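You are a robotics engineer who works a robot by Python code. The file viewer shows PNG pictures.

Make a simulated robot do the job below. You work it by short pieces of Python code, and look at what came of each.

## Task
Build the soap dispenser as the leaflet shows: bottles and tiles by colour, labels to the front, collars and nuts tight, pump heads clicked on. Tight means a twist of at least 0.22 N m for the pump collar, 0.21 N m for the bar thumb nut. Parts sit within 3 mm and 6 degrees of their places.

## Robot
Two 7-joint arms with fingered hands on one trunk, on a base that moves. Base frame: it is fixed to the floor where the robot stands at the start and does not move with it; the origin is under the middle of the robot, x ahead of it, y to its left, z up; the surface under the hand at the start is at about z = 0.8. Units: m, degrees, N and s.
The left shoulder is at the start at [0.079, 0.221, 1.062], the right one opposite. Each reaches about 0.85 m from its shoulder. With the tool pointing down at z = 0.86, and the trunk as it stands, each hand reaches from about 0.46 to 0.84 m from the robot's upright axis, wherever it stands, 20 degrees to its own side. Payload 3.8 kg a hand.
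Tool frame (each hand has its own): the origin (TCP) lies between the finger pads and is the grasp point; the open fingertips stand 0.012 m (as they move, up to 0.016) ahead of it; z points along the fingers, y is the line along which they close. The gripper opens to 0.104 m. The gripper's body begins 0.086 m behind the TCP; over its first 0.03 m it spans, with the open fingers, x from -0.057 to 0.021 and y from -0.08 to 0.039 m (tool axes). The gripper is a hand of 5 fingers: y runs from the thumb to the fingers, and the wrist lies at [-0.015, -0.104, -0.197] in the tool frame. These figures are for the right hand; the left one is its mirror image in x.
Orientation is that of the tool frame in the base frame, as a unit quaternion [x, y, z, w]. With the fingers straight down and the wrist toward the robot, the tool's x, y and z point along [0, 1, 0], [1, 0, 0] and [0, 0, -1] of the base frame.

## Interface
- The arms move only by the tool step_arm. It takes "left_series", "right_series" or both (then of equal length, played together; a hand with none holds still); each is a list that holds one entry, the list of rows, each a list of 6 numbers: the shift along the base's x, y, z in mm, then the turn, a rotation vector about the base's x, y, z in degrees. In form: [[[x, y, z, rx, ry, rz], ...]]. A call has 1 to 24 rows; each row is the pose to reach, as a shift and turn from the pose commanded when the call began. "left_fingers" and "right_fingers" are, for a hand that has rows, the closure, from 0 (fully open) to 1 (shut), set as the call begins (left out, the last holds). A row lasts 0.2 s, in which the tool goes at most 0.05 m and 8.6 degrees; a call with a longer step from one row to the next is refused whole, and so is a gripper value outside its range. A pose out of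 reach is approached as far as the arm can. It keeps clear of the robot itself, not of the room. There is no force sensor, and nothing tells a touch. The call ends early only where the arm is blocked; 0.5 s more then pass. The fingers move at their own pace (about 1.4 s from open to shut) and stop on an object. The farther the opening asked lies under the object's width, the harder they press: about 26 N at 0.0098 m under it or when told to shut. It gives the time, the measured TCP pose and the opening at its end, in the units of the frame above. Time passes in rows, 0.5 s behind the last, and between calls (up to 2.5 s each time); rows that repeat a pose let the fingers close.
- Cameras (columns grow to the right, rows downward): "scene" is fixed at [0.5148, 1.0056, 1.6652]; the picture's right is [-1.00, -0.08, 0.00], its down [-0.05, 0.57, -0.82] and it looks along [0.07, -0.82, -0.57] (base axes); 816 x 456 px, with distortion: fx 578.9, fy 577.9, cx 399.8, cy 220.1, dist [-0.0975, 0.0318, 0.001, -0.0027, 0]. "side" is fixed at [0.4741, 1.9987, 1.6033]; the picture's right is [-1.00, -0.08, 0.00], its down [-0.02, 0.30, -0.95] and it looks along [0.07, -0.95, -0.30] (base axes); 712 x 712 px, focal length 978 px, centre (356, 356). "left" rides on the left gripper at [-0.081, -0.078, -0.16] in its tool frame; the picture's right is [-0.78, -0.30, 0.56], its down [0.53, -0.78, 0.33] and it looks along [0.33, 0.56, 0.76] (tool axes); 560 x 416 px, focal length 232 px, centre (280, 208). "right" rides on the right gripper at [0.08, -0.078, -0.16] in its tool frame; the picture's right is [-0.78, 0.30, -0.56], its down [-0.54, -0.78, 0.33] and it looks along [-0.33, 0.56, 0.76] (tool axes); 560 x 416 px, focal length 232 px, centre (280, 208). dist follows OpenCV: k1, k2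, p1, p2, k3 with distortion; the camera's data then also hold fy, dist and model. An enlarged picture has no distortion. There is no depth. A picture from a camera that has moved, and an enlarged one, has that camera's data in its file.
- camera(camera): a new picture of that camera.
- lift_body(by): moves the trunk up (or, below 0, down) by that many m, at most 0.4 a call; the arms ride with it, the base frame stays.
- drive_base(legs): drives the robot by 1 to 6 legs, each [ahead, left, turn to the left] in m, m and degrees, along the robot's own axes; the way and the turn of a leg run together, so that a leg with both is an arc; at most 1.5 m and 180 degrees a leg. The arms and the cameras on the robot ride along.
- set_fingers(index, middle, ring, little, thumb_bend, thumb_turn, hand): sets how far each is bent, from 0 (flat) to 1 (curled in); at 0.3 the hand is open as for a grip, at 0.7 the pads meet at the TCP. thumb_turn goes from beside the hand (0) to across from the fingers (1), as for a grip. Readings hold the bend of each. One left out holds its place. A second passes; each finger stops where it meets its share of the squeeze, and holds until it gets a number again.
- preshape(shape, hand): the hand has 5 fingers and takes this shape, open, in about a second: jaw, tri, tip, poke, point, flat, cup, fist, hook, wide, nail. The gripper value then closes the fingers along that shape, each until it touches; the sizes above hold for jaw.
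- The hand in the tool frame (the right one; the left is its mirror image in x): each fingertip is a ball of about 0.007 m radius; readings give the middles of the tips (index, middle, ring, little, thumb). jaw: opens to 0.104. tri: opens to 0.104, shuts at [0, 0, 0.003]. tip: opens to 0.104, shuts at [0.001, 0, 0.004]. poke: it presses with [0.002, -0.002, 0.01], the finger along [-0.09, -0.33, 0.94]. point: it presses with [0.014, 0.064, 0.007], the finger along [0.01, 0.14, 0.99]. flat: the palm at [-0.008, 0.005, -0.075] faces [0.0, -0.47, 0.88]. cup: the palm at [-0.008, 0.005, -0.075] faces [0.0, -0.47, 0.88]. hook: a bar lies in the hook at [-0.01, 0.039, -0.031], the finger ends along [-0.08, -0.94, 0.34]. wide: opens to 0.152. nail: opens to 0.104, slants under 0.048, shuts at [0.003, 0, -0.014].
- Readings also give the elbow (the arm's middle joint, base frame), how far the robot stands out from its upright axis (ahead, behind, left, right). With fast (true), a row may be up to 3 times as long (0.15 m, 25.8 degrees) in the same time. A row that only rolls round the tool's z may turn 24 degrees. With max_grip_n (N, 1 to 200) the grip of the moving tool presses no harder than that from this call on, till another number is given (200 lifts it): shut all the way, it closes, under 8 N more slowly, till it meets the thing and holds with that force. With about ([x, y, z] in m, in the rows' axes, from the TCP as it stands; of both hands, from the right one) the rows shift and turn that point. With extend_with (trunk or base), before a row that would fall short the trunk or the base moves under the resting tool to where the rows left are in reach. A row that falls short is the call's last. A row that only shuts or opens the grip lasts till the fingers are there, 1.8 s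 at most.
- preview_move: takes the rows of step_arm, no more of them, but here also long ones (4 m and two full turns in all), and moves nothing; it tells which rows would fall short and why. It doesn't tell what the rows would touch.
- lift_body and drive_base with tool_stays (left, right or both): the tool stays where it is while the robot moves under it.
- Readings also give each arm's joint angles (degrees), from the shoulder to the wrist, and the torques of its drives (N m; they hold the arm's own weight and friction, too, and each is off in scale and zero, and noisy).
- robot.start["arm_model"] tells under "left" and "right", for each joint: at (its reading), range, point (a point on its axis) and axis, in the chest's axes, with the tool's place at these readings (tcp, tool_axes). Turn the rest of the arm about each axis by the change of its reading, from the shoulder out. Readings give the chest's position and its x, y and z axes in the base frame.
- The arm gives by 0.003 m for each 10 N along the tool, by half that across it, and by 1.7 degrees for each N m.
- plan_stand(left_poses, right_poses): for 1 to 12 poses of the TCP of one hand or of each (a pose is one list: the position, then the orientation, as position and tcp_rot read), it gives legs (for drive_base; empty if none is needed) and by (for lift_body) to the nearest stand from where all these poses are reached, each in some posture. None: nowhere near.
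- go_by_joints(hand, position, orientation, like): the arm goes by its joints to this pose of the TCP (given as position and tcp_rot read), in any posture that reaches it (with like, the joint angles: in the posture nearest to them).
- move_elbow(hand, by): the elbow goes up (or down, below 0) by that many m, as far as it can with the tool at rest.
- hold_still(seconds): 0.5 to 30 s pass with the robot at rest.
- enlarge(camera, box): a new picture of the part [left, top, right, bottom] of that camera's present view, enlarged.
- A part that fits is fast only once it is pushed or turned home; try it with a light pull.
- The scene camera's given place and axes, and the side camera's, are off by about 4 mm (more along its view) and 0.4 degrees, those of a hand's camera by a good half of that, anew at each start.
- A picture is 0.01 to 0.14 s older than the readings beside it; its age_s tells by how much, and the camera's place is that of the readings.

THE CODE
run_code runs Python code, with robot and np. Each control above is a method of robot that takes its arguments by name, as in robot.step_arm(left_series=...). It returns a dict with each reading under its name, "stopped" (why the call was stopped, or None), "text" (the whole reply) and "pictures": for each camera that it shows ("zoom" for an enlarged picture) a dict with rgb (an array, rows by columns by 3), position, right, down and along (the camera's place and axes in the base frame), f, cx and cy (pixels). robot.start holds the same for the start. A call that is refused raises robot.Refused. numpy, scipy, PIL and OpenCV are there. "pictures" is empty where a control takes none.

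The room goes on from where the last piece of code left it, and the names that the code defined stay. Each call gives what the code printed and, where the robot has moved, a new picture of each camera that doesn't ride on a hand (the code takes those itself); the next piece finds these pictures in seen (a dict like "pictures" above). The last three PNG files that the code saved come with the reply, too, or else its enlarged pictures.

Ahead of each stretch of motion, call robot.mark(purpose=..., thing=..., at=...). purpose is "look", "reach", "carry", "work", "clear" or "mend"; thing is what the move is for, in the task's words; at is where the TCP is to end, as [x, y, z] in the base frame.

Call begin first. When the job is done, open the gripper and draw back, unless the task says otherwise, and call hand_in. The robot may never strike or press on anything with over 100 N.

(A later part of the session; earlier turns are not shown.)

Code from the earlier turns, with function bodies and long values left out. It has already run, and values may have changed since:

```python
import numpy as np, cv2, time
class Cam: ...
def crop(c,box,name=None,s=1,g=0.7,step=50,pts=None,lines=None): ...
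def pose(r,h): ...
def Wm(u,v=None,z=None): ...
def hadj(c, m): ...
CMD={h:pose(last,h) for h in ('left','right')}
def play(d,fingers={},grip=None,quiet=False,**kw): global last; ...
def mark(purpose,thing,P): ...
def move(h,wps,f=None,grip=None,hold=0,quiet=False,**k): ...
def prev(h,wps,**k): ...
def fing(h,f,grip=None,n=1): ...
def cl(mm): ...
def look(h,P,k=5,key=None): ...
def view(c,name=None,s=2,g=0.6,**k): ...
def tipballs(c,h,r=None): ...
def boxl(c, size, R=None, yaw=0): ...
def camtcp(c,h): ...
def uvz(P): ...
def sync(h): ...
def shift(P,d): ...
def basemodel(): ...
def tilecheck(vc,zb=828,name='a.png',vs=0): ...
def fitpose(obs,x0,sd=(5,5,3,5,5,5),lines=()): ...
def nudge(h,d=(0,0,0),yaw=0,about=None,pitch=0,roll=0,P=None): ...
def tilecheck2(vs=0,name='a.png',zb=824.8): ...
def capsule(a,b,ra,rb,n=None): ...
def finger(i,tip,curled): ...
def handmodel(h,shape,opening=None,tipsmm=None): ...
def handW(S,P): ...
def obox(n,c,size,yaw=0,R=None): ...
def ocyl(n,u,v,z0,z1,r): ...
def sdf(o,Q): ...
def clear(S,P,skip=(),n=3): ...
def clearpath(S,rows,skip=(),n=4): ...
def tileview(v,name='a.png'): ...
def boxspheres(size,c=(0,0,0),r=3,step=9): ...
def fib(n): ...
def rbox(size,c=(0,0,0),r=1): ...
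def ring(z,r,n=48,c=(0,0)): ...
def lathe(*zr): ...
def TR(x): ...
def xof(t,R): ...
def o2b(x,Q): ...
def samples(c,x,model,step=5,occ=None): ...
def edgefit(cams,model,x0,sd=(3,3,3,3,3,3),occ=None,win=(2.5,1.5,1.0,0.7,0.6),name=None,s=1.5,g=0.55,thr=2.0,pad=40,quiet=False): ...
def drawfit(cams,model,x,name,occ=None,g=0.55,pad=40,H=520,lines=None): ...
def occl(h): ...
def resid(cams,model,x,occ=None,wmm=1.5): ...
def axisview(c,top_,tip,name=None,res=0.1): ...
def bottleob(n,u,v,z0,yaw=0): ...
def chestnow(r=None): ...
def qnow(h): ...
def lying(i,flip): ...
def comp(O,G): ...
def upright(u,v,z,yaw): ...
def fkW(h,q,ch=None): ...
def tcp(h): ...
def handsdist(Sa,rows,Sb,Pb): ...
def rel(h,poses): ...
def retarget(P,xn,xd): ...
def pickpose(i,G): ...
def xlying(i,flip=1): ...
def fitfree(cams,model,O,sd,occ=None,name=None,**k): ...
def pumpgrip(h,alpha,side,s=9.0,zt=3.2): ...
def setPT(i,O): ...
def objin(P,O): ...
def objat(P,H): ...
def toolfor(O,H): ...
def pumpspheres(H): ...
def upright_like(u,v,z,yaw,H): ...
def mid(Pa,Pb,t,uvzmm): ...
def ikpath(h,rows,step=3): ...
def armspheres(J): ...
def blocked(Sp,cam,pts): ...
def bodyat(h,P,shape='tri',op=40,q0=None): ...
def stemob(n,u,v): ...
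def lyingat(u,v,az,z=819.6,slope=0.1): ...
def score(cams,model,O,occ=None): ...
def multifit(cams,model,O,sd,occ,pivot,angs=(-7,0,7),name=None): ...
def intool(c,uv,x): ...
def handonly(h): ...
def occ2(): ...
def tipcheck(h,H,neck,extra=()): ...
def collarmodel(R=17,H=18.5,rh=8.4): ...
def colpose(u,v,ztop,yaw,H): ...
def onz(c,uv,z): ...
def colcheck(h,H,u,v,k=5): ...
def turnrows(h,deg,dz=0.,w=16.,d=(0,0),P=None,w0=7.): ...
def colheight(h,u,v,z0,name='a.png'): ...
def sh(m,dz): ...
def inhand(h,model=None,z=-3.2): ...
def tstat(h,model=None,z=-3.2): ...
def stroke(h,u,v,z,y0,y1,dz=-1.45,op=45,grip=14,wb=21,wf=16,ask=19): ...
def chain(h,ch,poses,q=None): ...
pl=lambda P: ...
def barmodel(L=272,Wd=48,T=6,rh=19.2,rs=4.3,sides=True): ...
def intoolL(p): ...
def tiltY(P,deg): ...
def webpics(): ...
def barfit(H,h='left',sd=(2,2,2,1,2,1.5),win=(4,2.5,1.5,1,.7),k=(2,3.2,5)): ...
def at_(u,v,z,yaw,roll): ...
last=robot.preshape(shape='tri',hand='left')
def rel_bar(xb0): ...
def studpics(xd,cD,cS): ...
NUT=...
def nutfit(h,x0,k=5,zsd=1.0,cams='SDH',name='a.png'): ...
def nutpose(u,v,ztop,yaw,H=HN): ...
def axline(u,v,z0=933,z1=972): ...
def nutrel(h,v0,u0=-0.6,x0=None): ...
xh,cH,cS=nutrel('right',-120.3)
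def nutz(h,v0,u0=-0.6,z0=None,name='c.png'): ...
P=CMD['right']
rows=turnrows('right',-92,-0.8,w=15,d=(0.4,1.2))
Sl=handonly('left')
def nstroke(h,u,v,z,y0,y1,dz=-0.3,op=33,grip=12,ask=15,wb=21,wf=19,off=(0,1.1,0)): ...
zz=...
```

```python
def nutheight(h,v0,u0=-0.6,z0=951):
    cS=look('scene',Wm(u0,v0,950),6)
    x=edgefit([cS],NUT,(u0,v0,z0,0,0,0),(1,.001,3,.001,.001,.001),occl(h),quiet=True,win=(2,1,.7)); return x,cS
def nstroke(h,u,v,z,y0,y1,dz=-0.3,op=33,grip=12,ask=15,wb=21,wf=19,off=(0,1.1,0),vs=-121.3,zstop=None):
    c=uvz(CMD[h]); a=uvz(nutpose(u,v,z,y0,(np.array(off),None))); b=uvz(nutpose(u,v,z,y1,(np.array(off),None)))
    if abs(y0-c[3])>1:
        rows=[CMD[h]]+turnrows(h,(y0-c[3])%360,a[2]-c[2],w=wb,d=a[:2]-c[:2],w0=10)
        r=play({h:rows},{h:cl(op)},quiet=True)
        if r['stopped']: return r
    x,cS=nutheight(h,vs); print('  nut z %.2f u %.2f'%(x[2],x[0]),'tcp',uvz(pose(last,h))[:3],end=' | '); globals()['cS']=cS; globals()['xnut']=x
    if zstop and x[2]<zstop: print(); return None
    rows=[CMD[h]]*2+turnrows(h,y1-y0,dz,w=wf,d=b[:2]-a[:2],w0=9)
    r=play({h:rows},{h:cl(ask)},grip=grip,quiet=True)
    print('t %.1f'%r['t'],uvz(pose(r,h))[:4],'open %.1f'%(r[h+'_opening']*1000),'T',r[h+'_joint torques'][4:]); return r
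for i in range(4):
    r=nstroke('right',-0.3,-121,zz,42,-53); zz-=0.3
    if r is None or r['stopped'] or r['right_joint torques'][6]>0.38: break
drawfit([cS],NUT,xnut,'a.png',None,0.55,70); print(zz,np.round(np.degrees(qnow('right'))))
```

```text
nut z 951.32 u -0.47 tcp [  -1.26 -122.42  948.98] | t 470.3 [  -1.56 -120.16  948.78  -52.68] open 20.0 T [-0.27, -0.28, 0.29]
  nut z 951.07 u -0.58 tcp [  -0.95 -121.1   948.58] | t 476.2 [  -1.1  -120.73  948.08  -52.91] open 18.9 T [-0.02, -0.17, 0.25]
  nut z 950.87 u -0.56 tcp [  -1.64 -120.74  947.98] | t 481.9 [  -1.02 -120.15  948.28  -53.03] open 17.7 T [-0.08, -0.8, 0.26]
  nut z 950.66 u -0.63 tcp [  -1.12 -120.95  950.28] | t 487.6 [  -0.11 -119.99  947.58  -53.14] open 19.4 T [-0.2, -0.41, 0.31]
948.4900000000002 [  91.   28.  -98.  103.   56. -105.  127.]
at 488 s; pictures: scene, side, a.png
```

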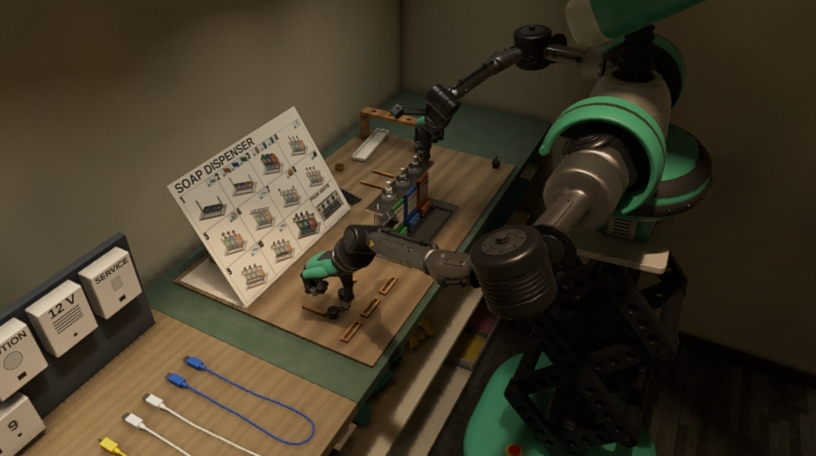

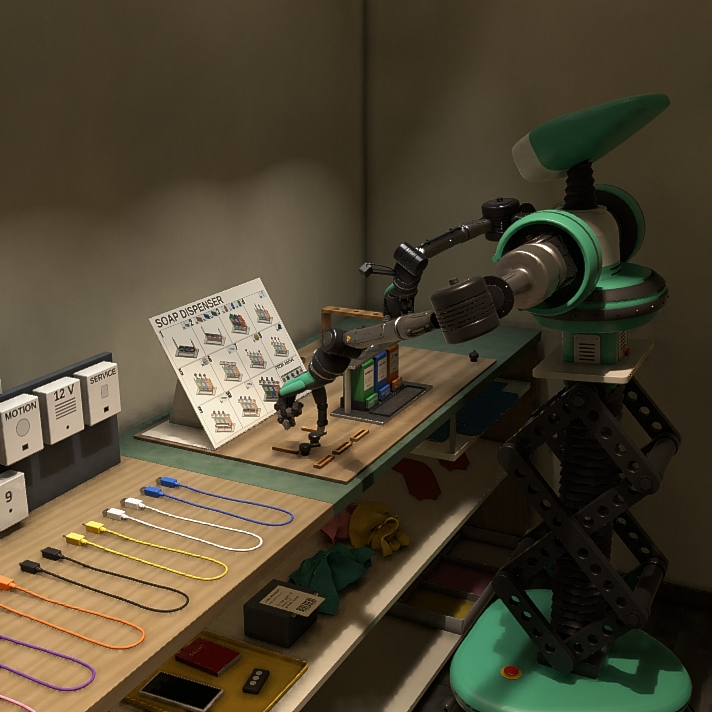

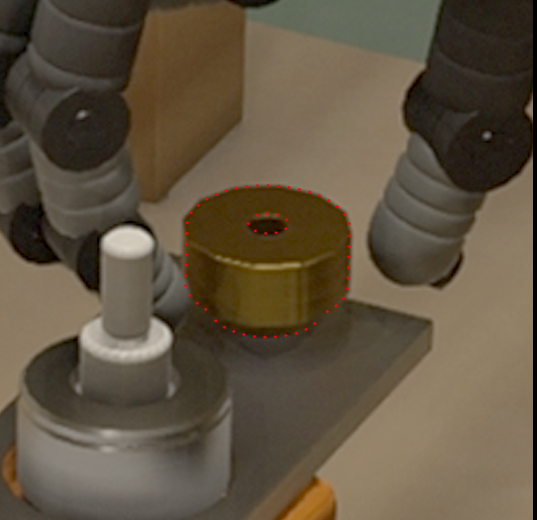

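```python
zz=948.9
for i in range(4):
    r=nstroke('right',-0.3,-121,zz,42,-53,dz=-0.2)
    if r is None or r['stopped'] or r['right_joint torques'][6]>0.37: break
print(last['right_fingertips'])
x,xh=nutz('right',-121.3)
```

```text
nut z 950.43 u -0.63 tcp [  -2.41 -122.25  947.78] | t 493.6 [  -1.23 -119.91  949.18  -52.91] open 20.0 T [-0.42, -0.36, 0.36]
  nut z 950.19 u -0.55 tcp [  -2.21 -122.49  947.68] | t 500.7 [  -0.25 -119.39  948.28  -52.57] open 20.7 T [-0.78, -0.56, 0.39]
[[0.0096, 0.0169, 0.0038], [-0.0094, 0.0172, 0.0042], [-0.0254, -0.0047, -0.0653], [-0.0365, -0.005, -0.0711], [0.0009, -0.0185, 0.0029]]
tcp [  -0.94 -119.37  948.97  -52.61    0.06    0.08] nut top (scene) [   0.13 -121.3   949.43] hand cam [  -1.17 -121.32]
at 501 s; pictures: scene, side, c.png
```

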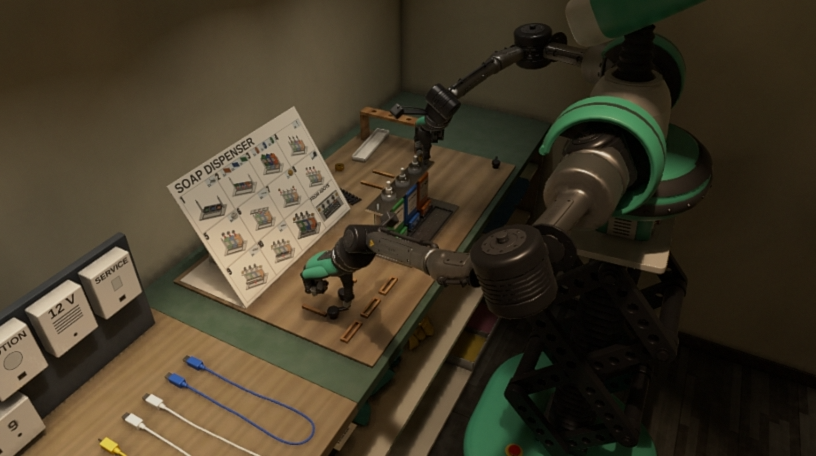

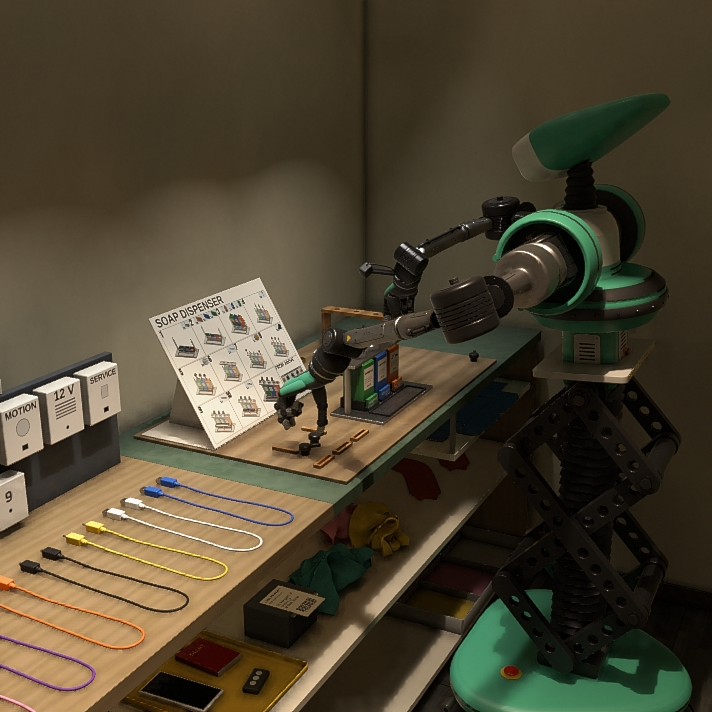

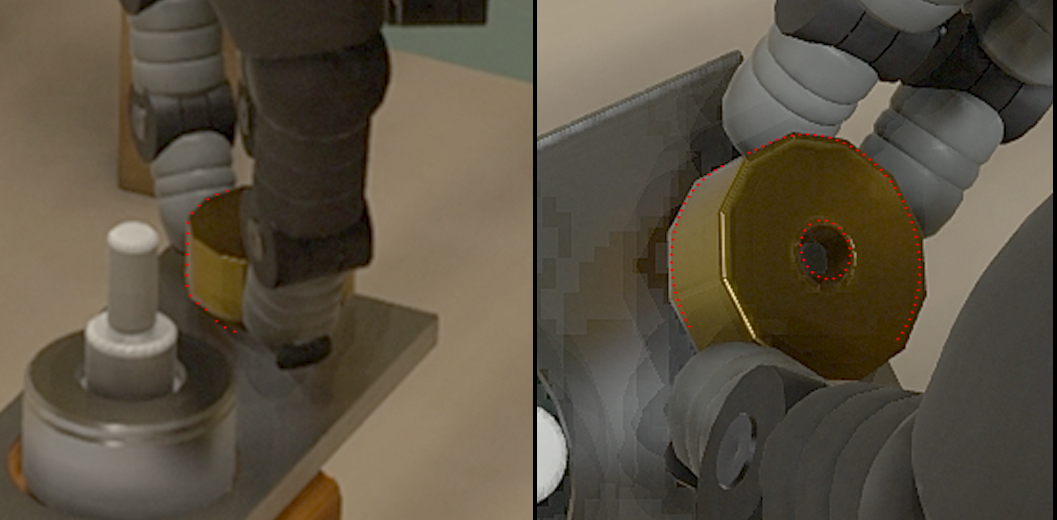

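```python
def back(h,u,v,z,y0,op=33,off=(0,1.1,0),vs=-121.3):
    c=uvz(CMD[h]); a=uvz(nutpose(u,v,z,y0,(np.array(off),None)))
    rows=[CMD[h]]+turnrows(h,(y0-c[3])%360,a[2]-c[2],w=21,d=a[:2]-c[:2],w0=10)
    r=play({h:rows},{h:cl(op)},quiet=True)
    x,cS=nutheight(h,vs); print('nut z %.2f u %.2f'%(x[2],x[0]),'tcp',uvz(pose(last,h))[:4],'T7',r[h+'_joint torques'][6]); return x
def step(h,deg,f=None,grip=None,pre=0,off=(0,1.1,0)):
    c=uvz(CMD[h]); ab=CMD[h][0]+CMD[h][1].apply(np.array(off)/1000); n=int(np.ceil(abs(deg)/15))
    rows=[CMD[h]]*pre+[nudge(h,(0,0,0),yaw=deg*(i+1)/n,about=ab) for i in range(n)]
    r=play({h:rows},{h:cl(f)} if f is not None else {},grip=grip,quiet=True); F=np.round(np.array(r[h+'_fingertips'])*1000,1)
    print('yaw %.1f (%.1f)'%(uvz(CMD[h])[3],uvz(pose(r,h))[3]),uvz(pose(r,h))[:3],'T',r[h+'_joint torques'][4:],'idx',F[0],'mid',F[1],'th',F[4],'op %.1f'%(r[h+'_opening']*1000)); return r[h+'_joint torques'][6],F
back('right',0.3,-120.6,948.9,42)
T,F=step('right',-30,f=11,grip=24,pre=3)
while T<0.45 and uvz(CMD['right'])[3]>-35: T,F=step('right',-21.5)
```

```text
nut z 949.92 u -0.57 tcp [  -0.55 -121.79  948.78   42.36] T7 0.29
yaw 12.0 (11.8) [  -1.33 -120.17  949.58] T [-0.81, 0.29, 0.4] idx [ 7.8 16.5  4.6] mid [-8.8 16.1  3.2] th [ -1.7 -17.4   1.6] op 19.9
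yaw -9.5 (-9.4) [  -1.12 -119.65  949.58] T [-0.88, 0.16, 0.45] idx [ 7.8 16.5  4.6] mid [-8.8 16.1  3.2] th [ -1.  -16.7   2.2] op 19.6
at 506 s; pictures: scene, side, 1348_zoom.png
```

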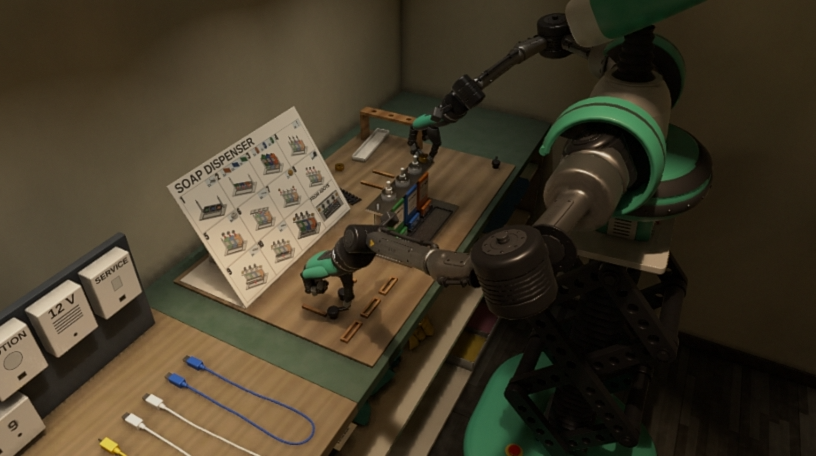

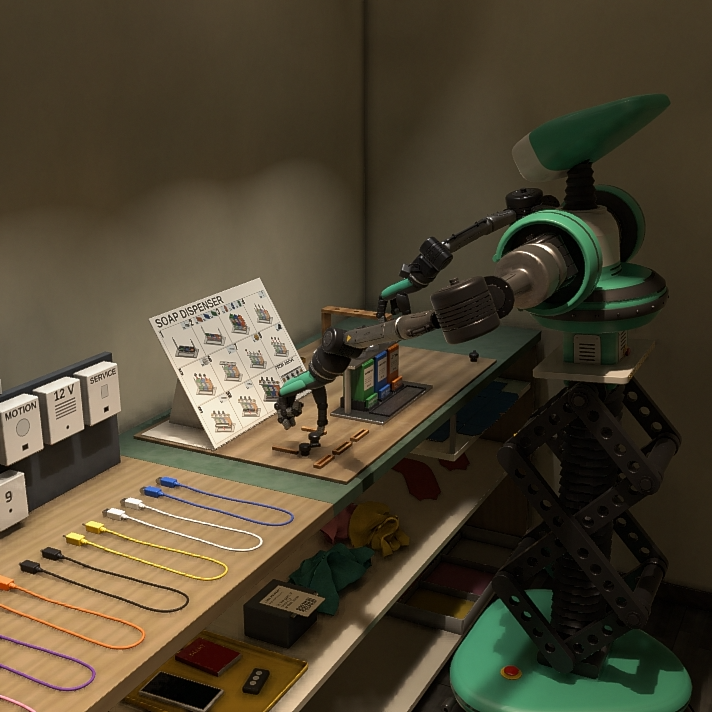

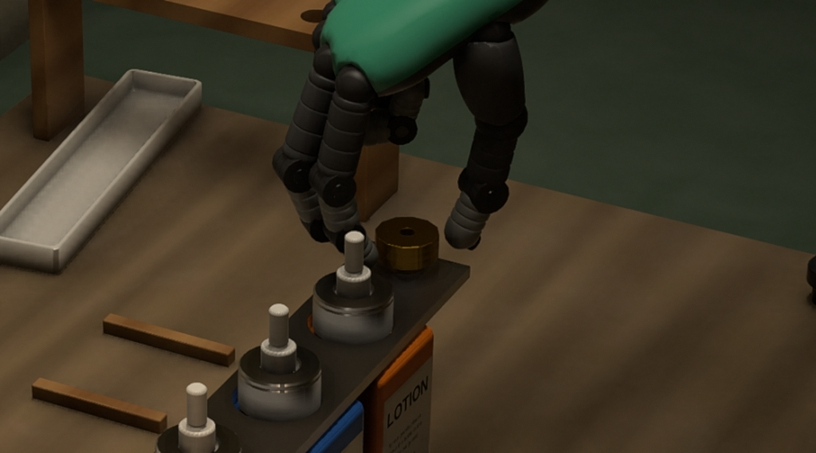

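```python
def poly(z,r): t=np.linspace(0,2*np.pi,13); return np.stack([r*np.cos(t),r*np.sin(t),np.full(13,z)],1)
NUT12=dict(pieces=[np.vstack([poly(0,13.3)[:-1],poly(-0.5,13.75)[:-1],poly(-11.2,13.75)[:-1],poly(-11.7,13.3)[:-1]])],curves=[poly(-0.2,13.5)])
def nutphase(h,v0,z=949.8,name='a.png',u0=-0.5):
    cH=look(h,Wm(u0,v0,z),5); oc=occl(h); best=None
    x0=edgefit([cH],NUT,(u0,v0,z,0,0,0),(3,3,.001,.001,.001,.001),oc,quiet=True,win=(3,2,1,.7))
    for a in (0,10,20):
        x=edgefit([cH],NUT12,x0+[0,0,0,a,0,0],(1,1,.001,10,.001,.001),oc,quiet=True,win=(1,.7,.5,.4))
        s=score([cH],NUT12,TR(x),oc)
        if best is None or s>best[0]: best=(s,x)
    x=best[1]; drawfit([cH],NUT12,x,name,oc,0.55,60); yw=uvz(camtcp(Cam(robot.camera(camera=h)['pictures'][h]),h))[3]
    print('   nut phase %.1f  relative to hand %.1f  score %.1f at'%(x[3]%30,(x[3]-yw)%30,best[0]),np.round(x[:2],1)); return x[3]%30
nutphase('right',-121.3)
for i in range(3):
    T,F=step('right',-9); nutphase('right',-121.3,name='b.png')
    if T>0.56: break
```

```text
nut phase 29.7  relative to hand 9.1  score 21.9 at [  -0.1 -121.4]
yaw -18.5 (-18.6) [  -1.02 -120.15  949.68] T [-0.77, -0.39, 0.38] idx [ 7.8 16.5  4.6] mid [-8.8 16.1  3.2] th [ -0.7 -16.5   2.6] op 19.0
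   nut phase 26.5  relative to hand 15.1  score 21.3 at [  -0.8 -122.1]
yaw -27.5 (-27.4) [  -1.06 -120.06  949.68] T [-0.76, -0.38, 0.41] idx [ 7.8 16.5  4.6] mid [-10.2  16.6   3.1] th [ -0.1 -16.9   3.6] op 19.1
   nut phase 9.9  relative to hand 7.5  score 20.9 at [  -1.3 -122.4]
yaw -36.5 (-36.3) [  -1.4  -118.47  949.48] T [-0.72, 0.02, 0.45] idx [ 7.8 16.5  4.6] mid [-10.2  16.6   3.1] th [ -0.1 -16.9   3.6] op 19.1
   nut phase 7.2  relative to hand 13.7  score 21.1 at [  -0.2 -122.6]
at 508 s; pictures: scene, side, a.png, b.png
```

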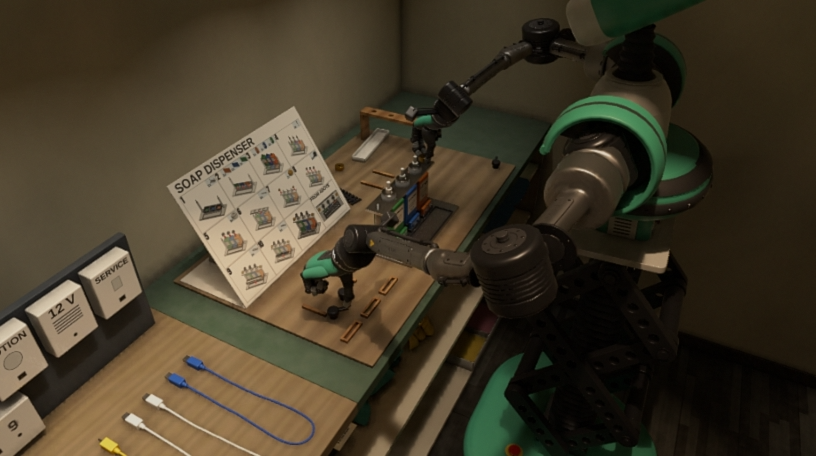

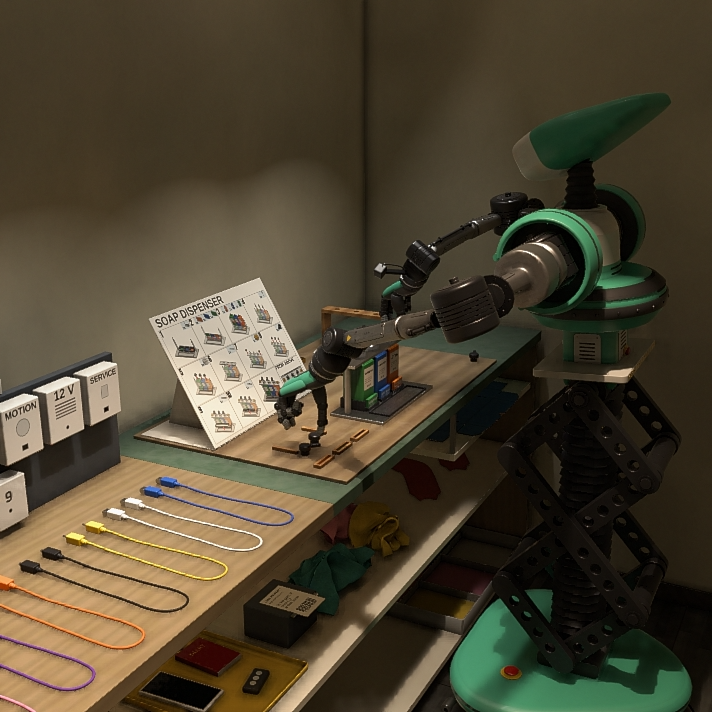

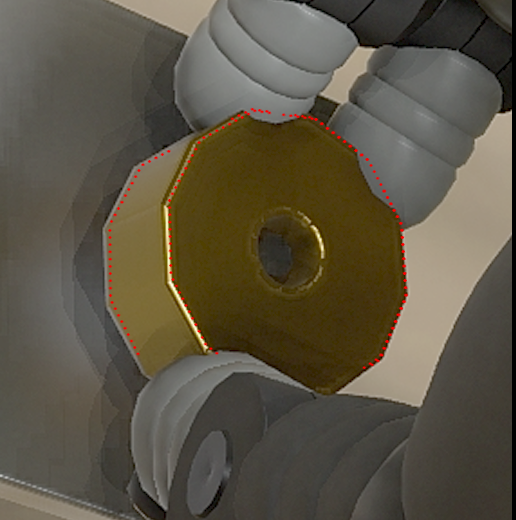

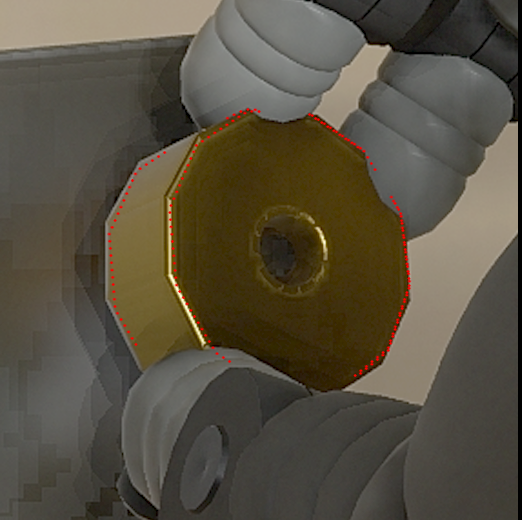

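```python
T,F=step('right',-16); nutphase('right',-121.3,name='a.png')
if T<0.52:
    back('right',0.2,-120.8,948.2,42)
    T,F=step('right',-25,f=11,grip=24,pre=3); nutphase('right',-121.3,name='b.png')
    while T<0.52 and uvz(CMD['right'])[3]>-40: T,F=step('right',-14); nutphase('right',-121.3,name='c.png')
```

```text
yaw -52.5 (-52.2) [  -1.28 -117.98  949.48] T [-0.46, -0.4, 0.38] idx [ 7.8 16.5  4.6] mid [-10.3  16.7   4. ] th [ -0.9 -17.    1.4] op 19.1
   nut phase 18.2  relative to hand 10.6  score 20.8 at [  -1.  -121.1]
nut z 949.72 u -0.58 tcp [  -0.09 -122.36  947.08   41.94] T7 0.33
yaw 17.0 (16.8) [  -1.41 -121.29  947.18] T [-0.98, 0.03, 0.31] idx [ 9.  16.5  2.7] mid [-9.3 17.2  3.2] th [ -0.6 -16.6   1.9] op 20.9
   nut phase 23.8  relative to hand 7.2  score 24.0 at [  -1.1 -120.8]
yaw 3.0 (2.9) [  -2.06 -120.26  945.88] T [-1.0, -0.19, 0.36] idx [ 8.4 18.4  2.7] mid [-9.3 17.2  3.2] th [ -0.9 -16.8   2.9] op 20.8
   nut phase 15.1  relative to hand 12.2  score 23.9 at [  -0.5 -121.5]
yaw -11.0 (-11.1) [  -2.17 -119.98  945.98] T [-1.01, -0.42, 0.34] idx [ 8.4 18.4  2.7] mid [-9.3 17.2  3.2] th [ -0.9 -16.8   2.9] op 20.8
   nut phase 0.1  relative to hand 11.2  score 23.1 at [  -0.2 -122.5]
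yaw -25.0 (-25.1) [  -0.82 -119.85  947.48] T [-1.24, -0.61, 0.42] idx [ 8.9 17.3  2.6] mid [-9.3 17.2  3.2] th [ -1.3 -16.5   1.6] op 20.5
   nut phase 17.6  relative to hand 12.7  score 23.2 at [   0.3 -121.1]
yaw -39.0 (-39.1) [  -0.53 -119.51  947.48] T [-0.95, -0.98, 0.4] idx [ 8.9 17.3  2.6] mid [-9.3 17.2  3.2] th [ -1.3 -16.5   1.6] op 20.3
   nut phase 5.0  relative to hand 14.1  score 23.4 at [  -0.6 -121.7]
yaw -53.0 (-53.1) [  -1.39 -119.    946.88] T [-1.25, -0.62, 0.51] idx [ 8.9 17.3  2.6] mid [-9.4 15.7  3.4] th [ -1.2 -16.8   2. ] op 20.3
   nut phase 17.8  relative to hand 10.9  score 23.7 at [  -1.4 -121.1]
at 517 s; pictures: scene, side, a.png, b.png, c.png
```

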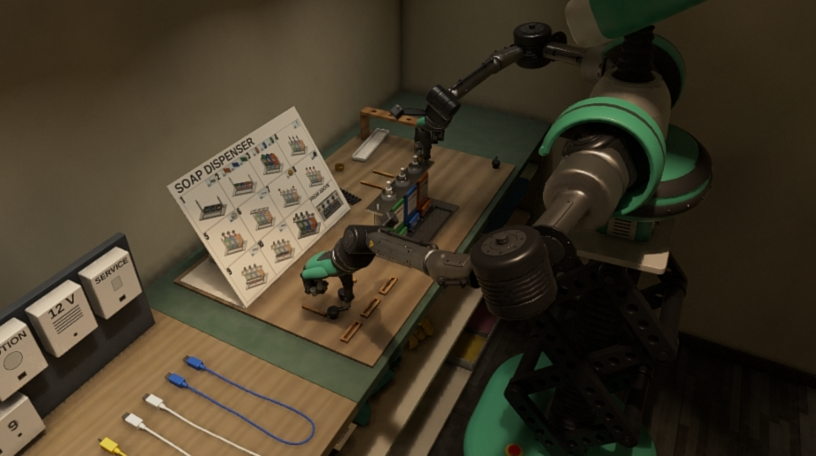

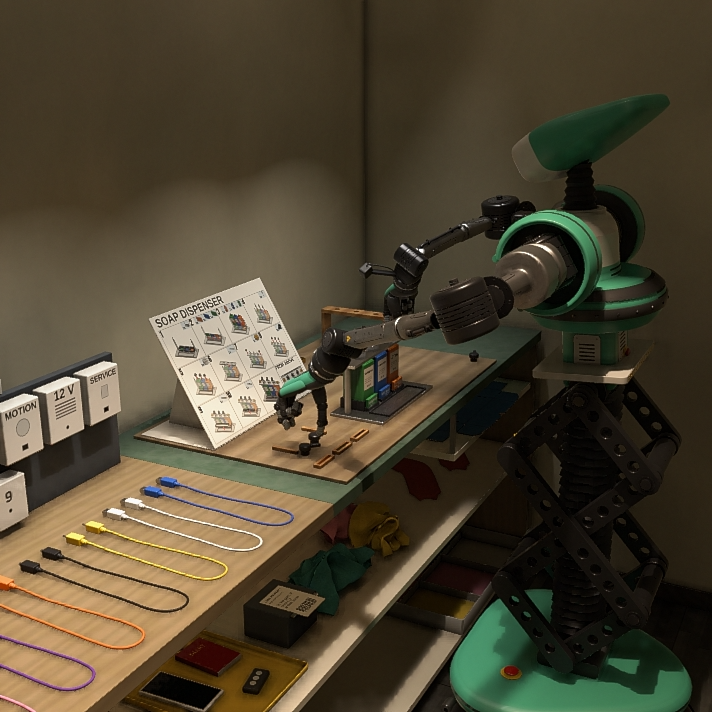

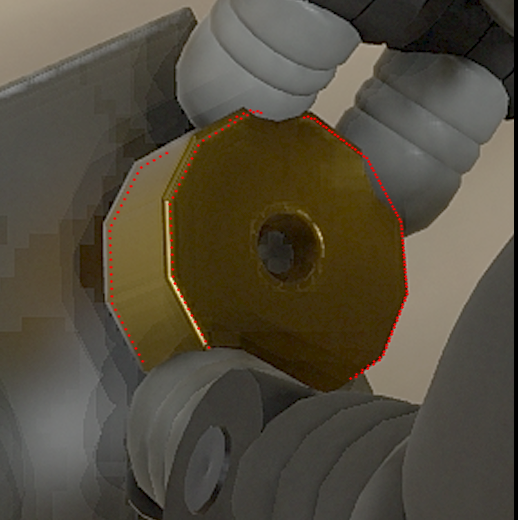

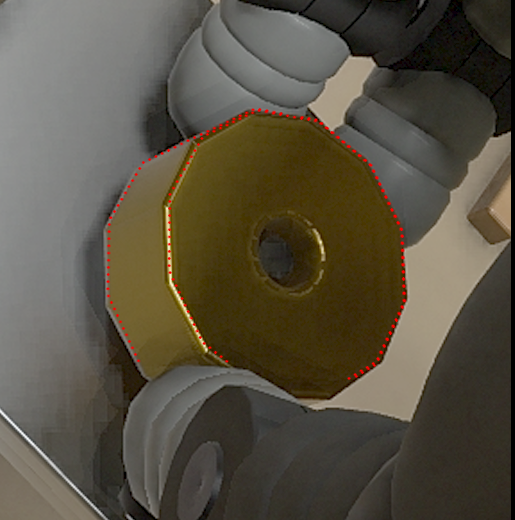

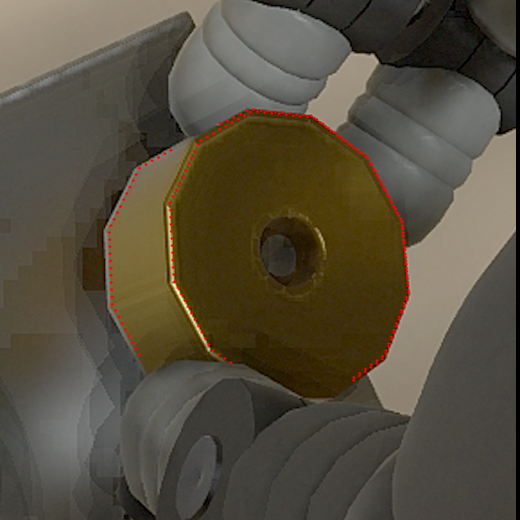

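```python
back('right',0.2,-120.8,948.2,40)
nutphase('right',-121.3,name='a.png')
T,F=step('right',-14,f=11,grip=24,pre=3); nutphase('right',-121.3,name='b.png')
while T<0.52 and uvz(CMD['right'])[3]>-40: T,F=step('right',-12); nutphase('right',-121.3,name='c.png')
```

```text
nut z 949.53 u -0.47 tcp [  -1.55 -121.46  949.08   40.29] T7 0.31
   nut phase 15.5  relative to hand 5.3  score 23.4 at [  -0.9 -120.6]
yaw 26.0 (25.8) [  -1.58 -121.14  948.98] T [-0.21, 0.33, 0.35] idx [ 9.1 17.3  3.3] mid [-8.3 16.7  3.6] th [  0.2 -17.4   2.2] op 19.9
   nut phase 8.2  relative to hand 12.5  score 24.1 at [  -0.7 -121.1]
yaw 14.0 (14.0) [  -1.93 -121.07  949.08] T [-0.67, -0.1, 0.31] idx [ 9.1 16.5  3.6] mid [-9.  16.2  3.7] th [  0.2 -17.4   2.2] op 19.2
   nut phase 25.6  relative to hand 11.7  score 23.4 at [  -0.6 -120.7]
yaw 2.0 (2.1) [  -1.68 -121.4   947.68] T [-0.6, -0.03, 0.34] idx [ 9.6 16.7  2.7] mid [-9.  16.2  3.7] th [  0.2 -17.4   2.2] op 19.3
   nut phase 11.5  relative to hand 9.3  score 23.8 at [  -0.3 -121.7]
yaw -10.0 (-10.2) [  -2.04 -121.34  947.58] T [-0.31, -0.32, 0.29] idx [ 9.6 16.7  2.7] mid [-9.  16.2  3.7] th [  0.2 -17.4   2.2] op 19.3
   nut phase 25.7  relative to hand 5.9  score 23.8 at [  -1.9 -122.2]
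yaw -22.0 (-21.9) [  -1.99 -121.21  947.78] T [-0.57, -0.7, 0.31] idx [ 9.6 16.7  2.7] mid [-9.  16.2  3.7] th [  0.2 -17.4   2.2] op 19.3
   nut phase 19.0  relative to hand 10.9  score 22.1 at [  -0.5 -122.2]
yaw -34.0 (-33.7) [  -1.49 -120.57  946.88] T [-0.49, -0.88, 0.32] idx [ 8.  16.9  2.4] mid [-10.3  15.8   3.9] th [  0.2 -17.4   2.2] op 19.3
   nut phase 6.3  relative to hand 10.1  score 23.3 at [  -1.1 -122.7]
yaw -46.0 (-46.0) [  -0.86 -120.52  948.18] T [-0.49, -0.82, 0.35] idx [ 8.  16.9  2.4] mid [-10.3  15.8   3.9] th [  0.2 -17.4   2.2] op 19.5
   nut phase 26.4  relative to hand 12.3  score 23.7 at [  -1.1 -121.5]
at 526 s; pictures: scene, side, a.png, b.png, c.png
```

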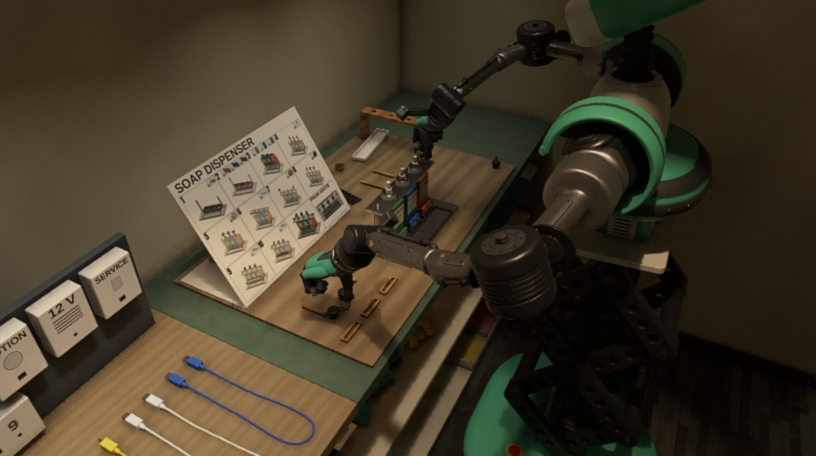

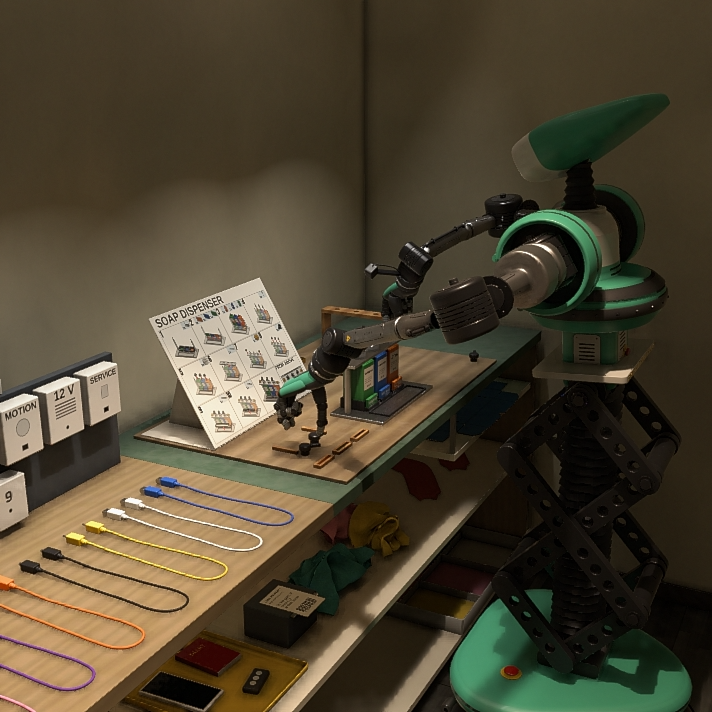

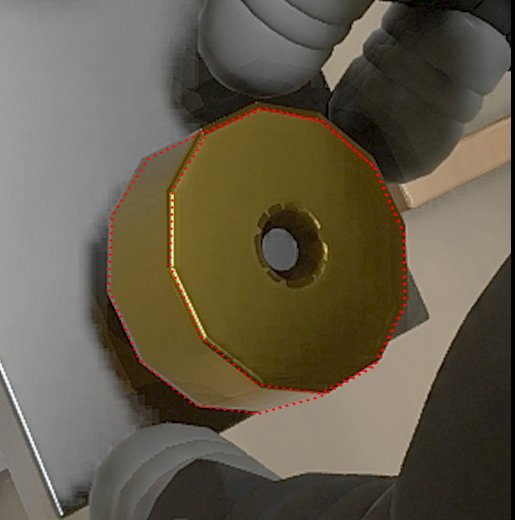

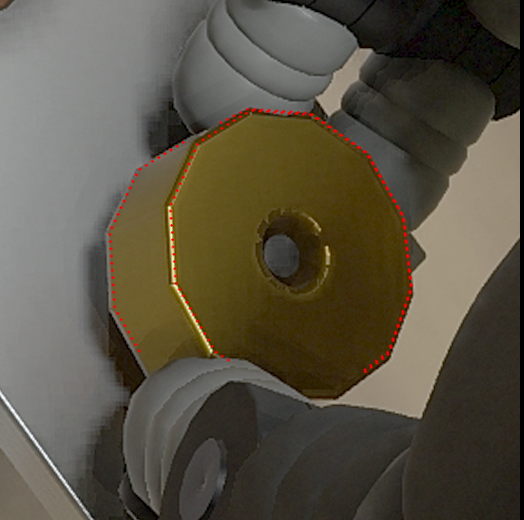

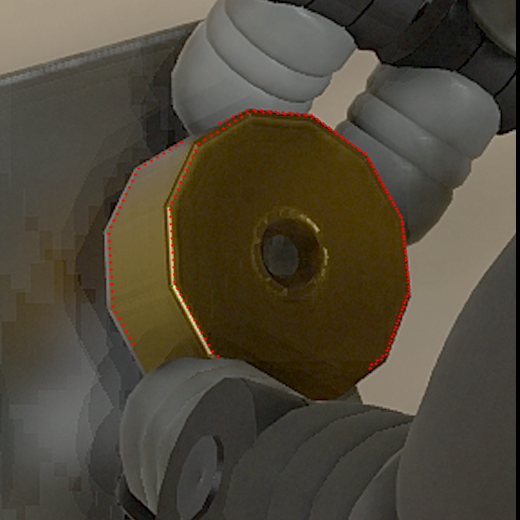

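```python
for i in range(3):
    r=nstroke('right',0,-121,948.0,42,-53,dz=-0.2,grip=14)
    print('   ',np.round(np.array(r['right_fingertips'])[[0,1,4]]*1000,1).tolist()); nutphase('right',-121.3,z=949.2,name='abc'[i]+'.png')
    if r['stopped'] or r['right_joint torques'][6]>0.42: break
```

```text
nut z 949.34 u -0.48 tcp [  -2.34 -121.14  948.28] | t 531.1 [  -1.66 -120.42  946.78  -53.03] open 21.6 T [-0.52, -0.35, 0.31]
    [[9.4, 18.5, 3.5], [-9.9, 15.9, 3.9], [-0.2, -18.7, 2.7]]
   nut phase 23.4  relative to hand 16.5  score 23.0 at [  -0.5 -120.1]
  nut z 949.16 u -0.62 tcp [  -1.21 -122.29  948.38] | t 536.9 [  -1.43 -119.67  948.18  -52.8 ] open 20.9 T [-0.46, -0.51, 0.29]
    [[9.1, 16.4, 4.3], [-9.3, 15.7, 3.3], [-1.1, -17.6, 2.2]]
   nut phase 20.4  relative to hand 13.4  score 23.9 at [  -2.4 -122.7]
  nut z 950.03 u -0.72 tcp [  -1.87 -121.48  949.48] | t 542.8 [  -0.71 -119.59  947.88  -53.14] open 19.4 T [-0.19, -0.39, 0.29]
    [[9.7, 15.9, 4.4], [-8.6, 15.9, 3.7], [-1.1, -17.6, 2.7]]
   nut phase 20.8  relative to hand 13.8  score 23.5 at [  -0.4 -122.1]
at 543 s; pictures: scene, side, a.png, b.png, c.png
```

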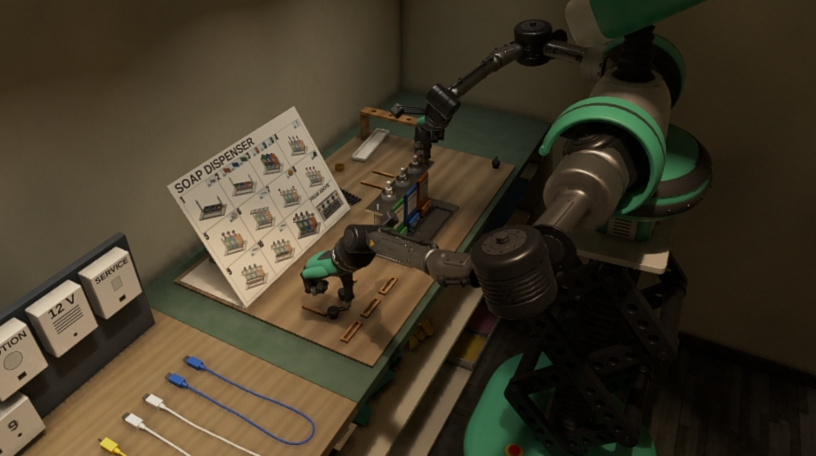

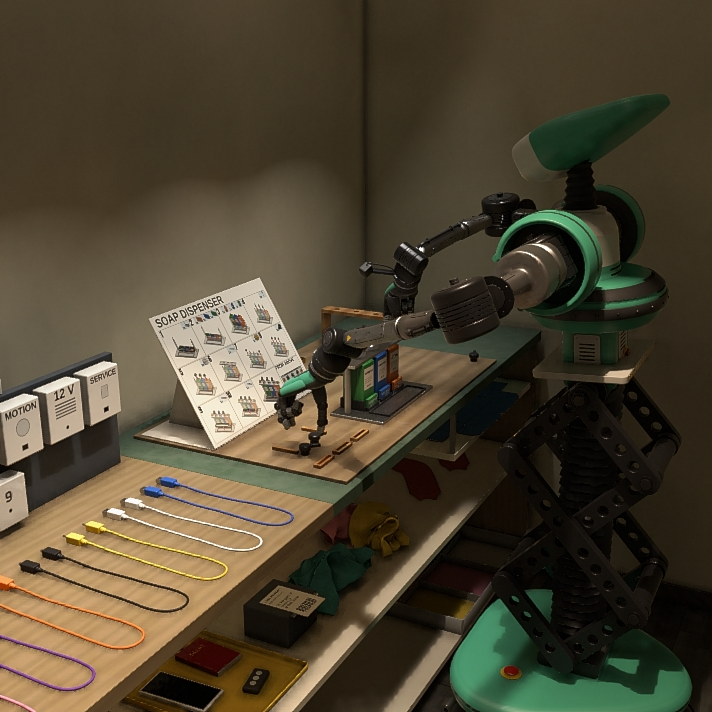

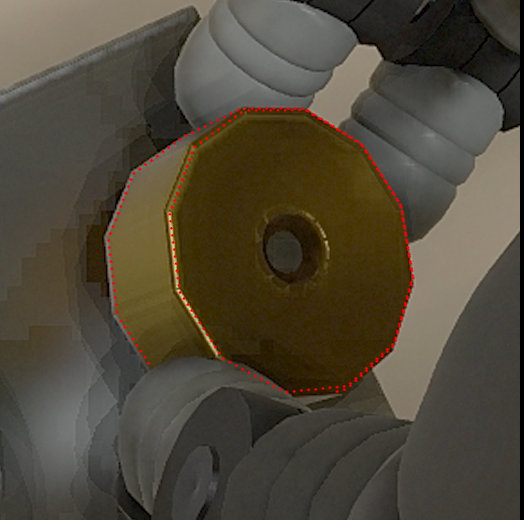

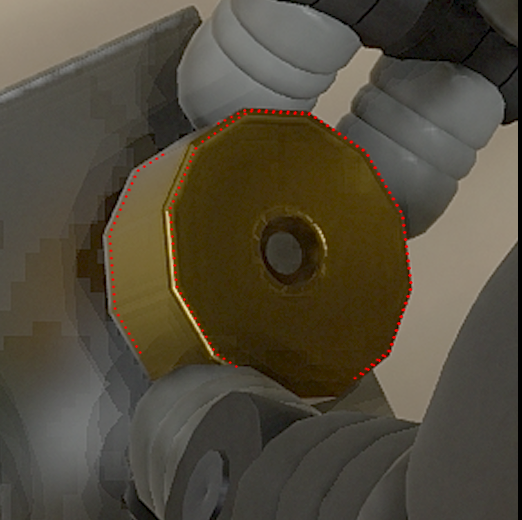

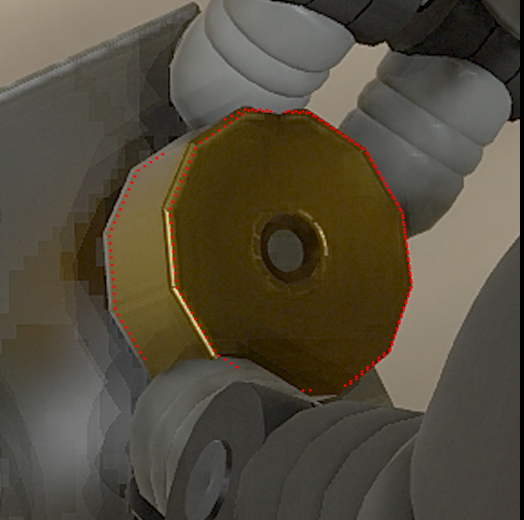

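```python
print(edgefit([cS],NUT,(-0.6,-121.3,948.8,0,0,0),(1,.001,3,.001,.001,.001),None,quiet=True,win=(1,.7))[:3])
ZN=[948.7]
def nutheight(h,v0,u0=-0.6,z0=None):
    cS=look('scene',Wm(u0,v0,950),6)
    x=edgefit([cS],NUT,(u0,v0,ZN[-1]-0.2,0,0,0),(1,.001,3,.001,.001,.001),occl(h),quiet=True,win=(1.2,.8,.7)); ZN.append(x[2]); return x,cS
for i in range(3):
    r=nstroke('right',0,-121,947.6,42,-53,dz=-0.1,grip=14)
    print('   ',np.round(np.array(r['right_fingertips'])[[0,1,4]]*1000,1).tolist()); nutphase('right',-121.3,z=ZN[-1]-0.2,name='ab'[i%2]+'.png')
    if r['stopped'] or r['right_joint torques'][6]>0.42: break
p=cS.proj(Wm(0,-121,942)[None])[0]; crop(cS,[p[0]-50,p[1]-45,p[0]+50,p[1]+45],'c.png',s=9,g=0.45);
```

```text
[  -0.6329 -121.3     948.7886]
  nut z 948.62 u -0.67 tcp [  -0.12 -122.81  947.18] | t 548.2 [  -2.33 -121.68  948.18  -52.91] open 18.5 T [-0.61, -0.1, 0.54]
    [[8.9, 16.8, 3.6], [-9.4, 15.4, 3.3], [-5.3, -18.2, 2.5]]
   nut phase 20.3  relative to hand 13.3  score 21.7 at [  -0.7 -121.5]
at 548 s; pictures: scene, side, a.png, c.png
```

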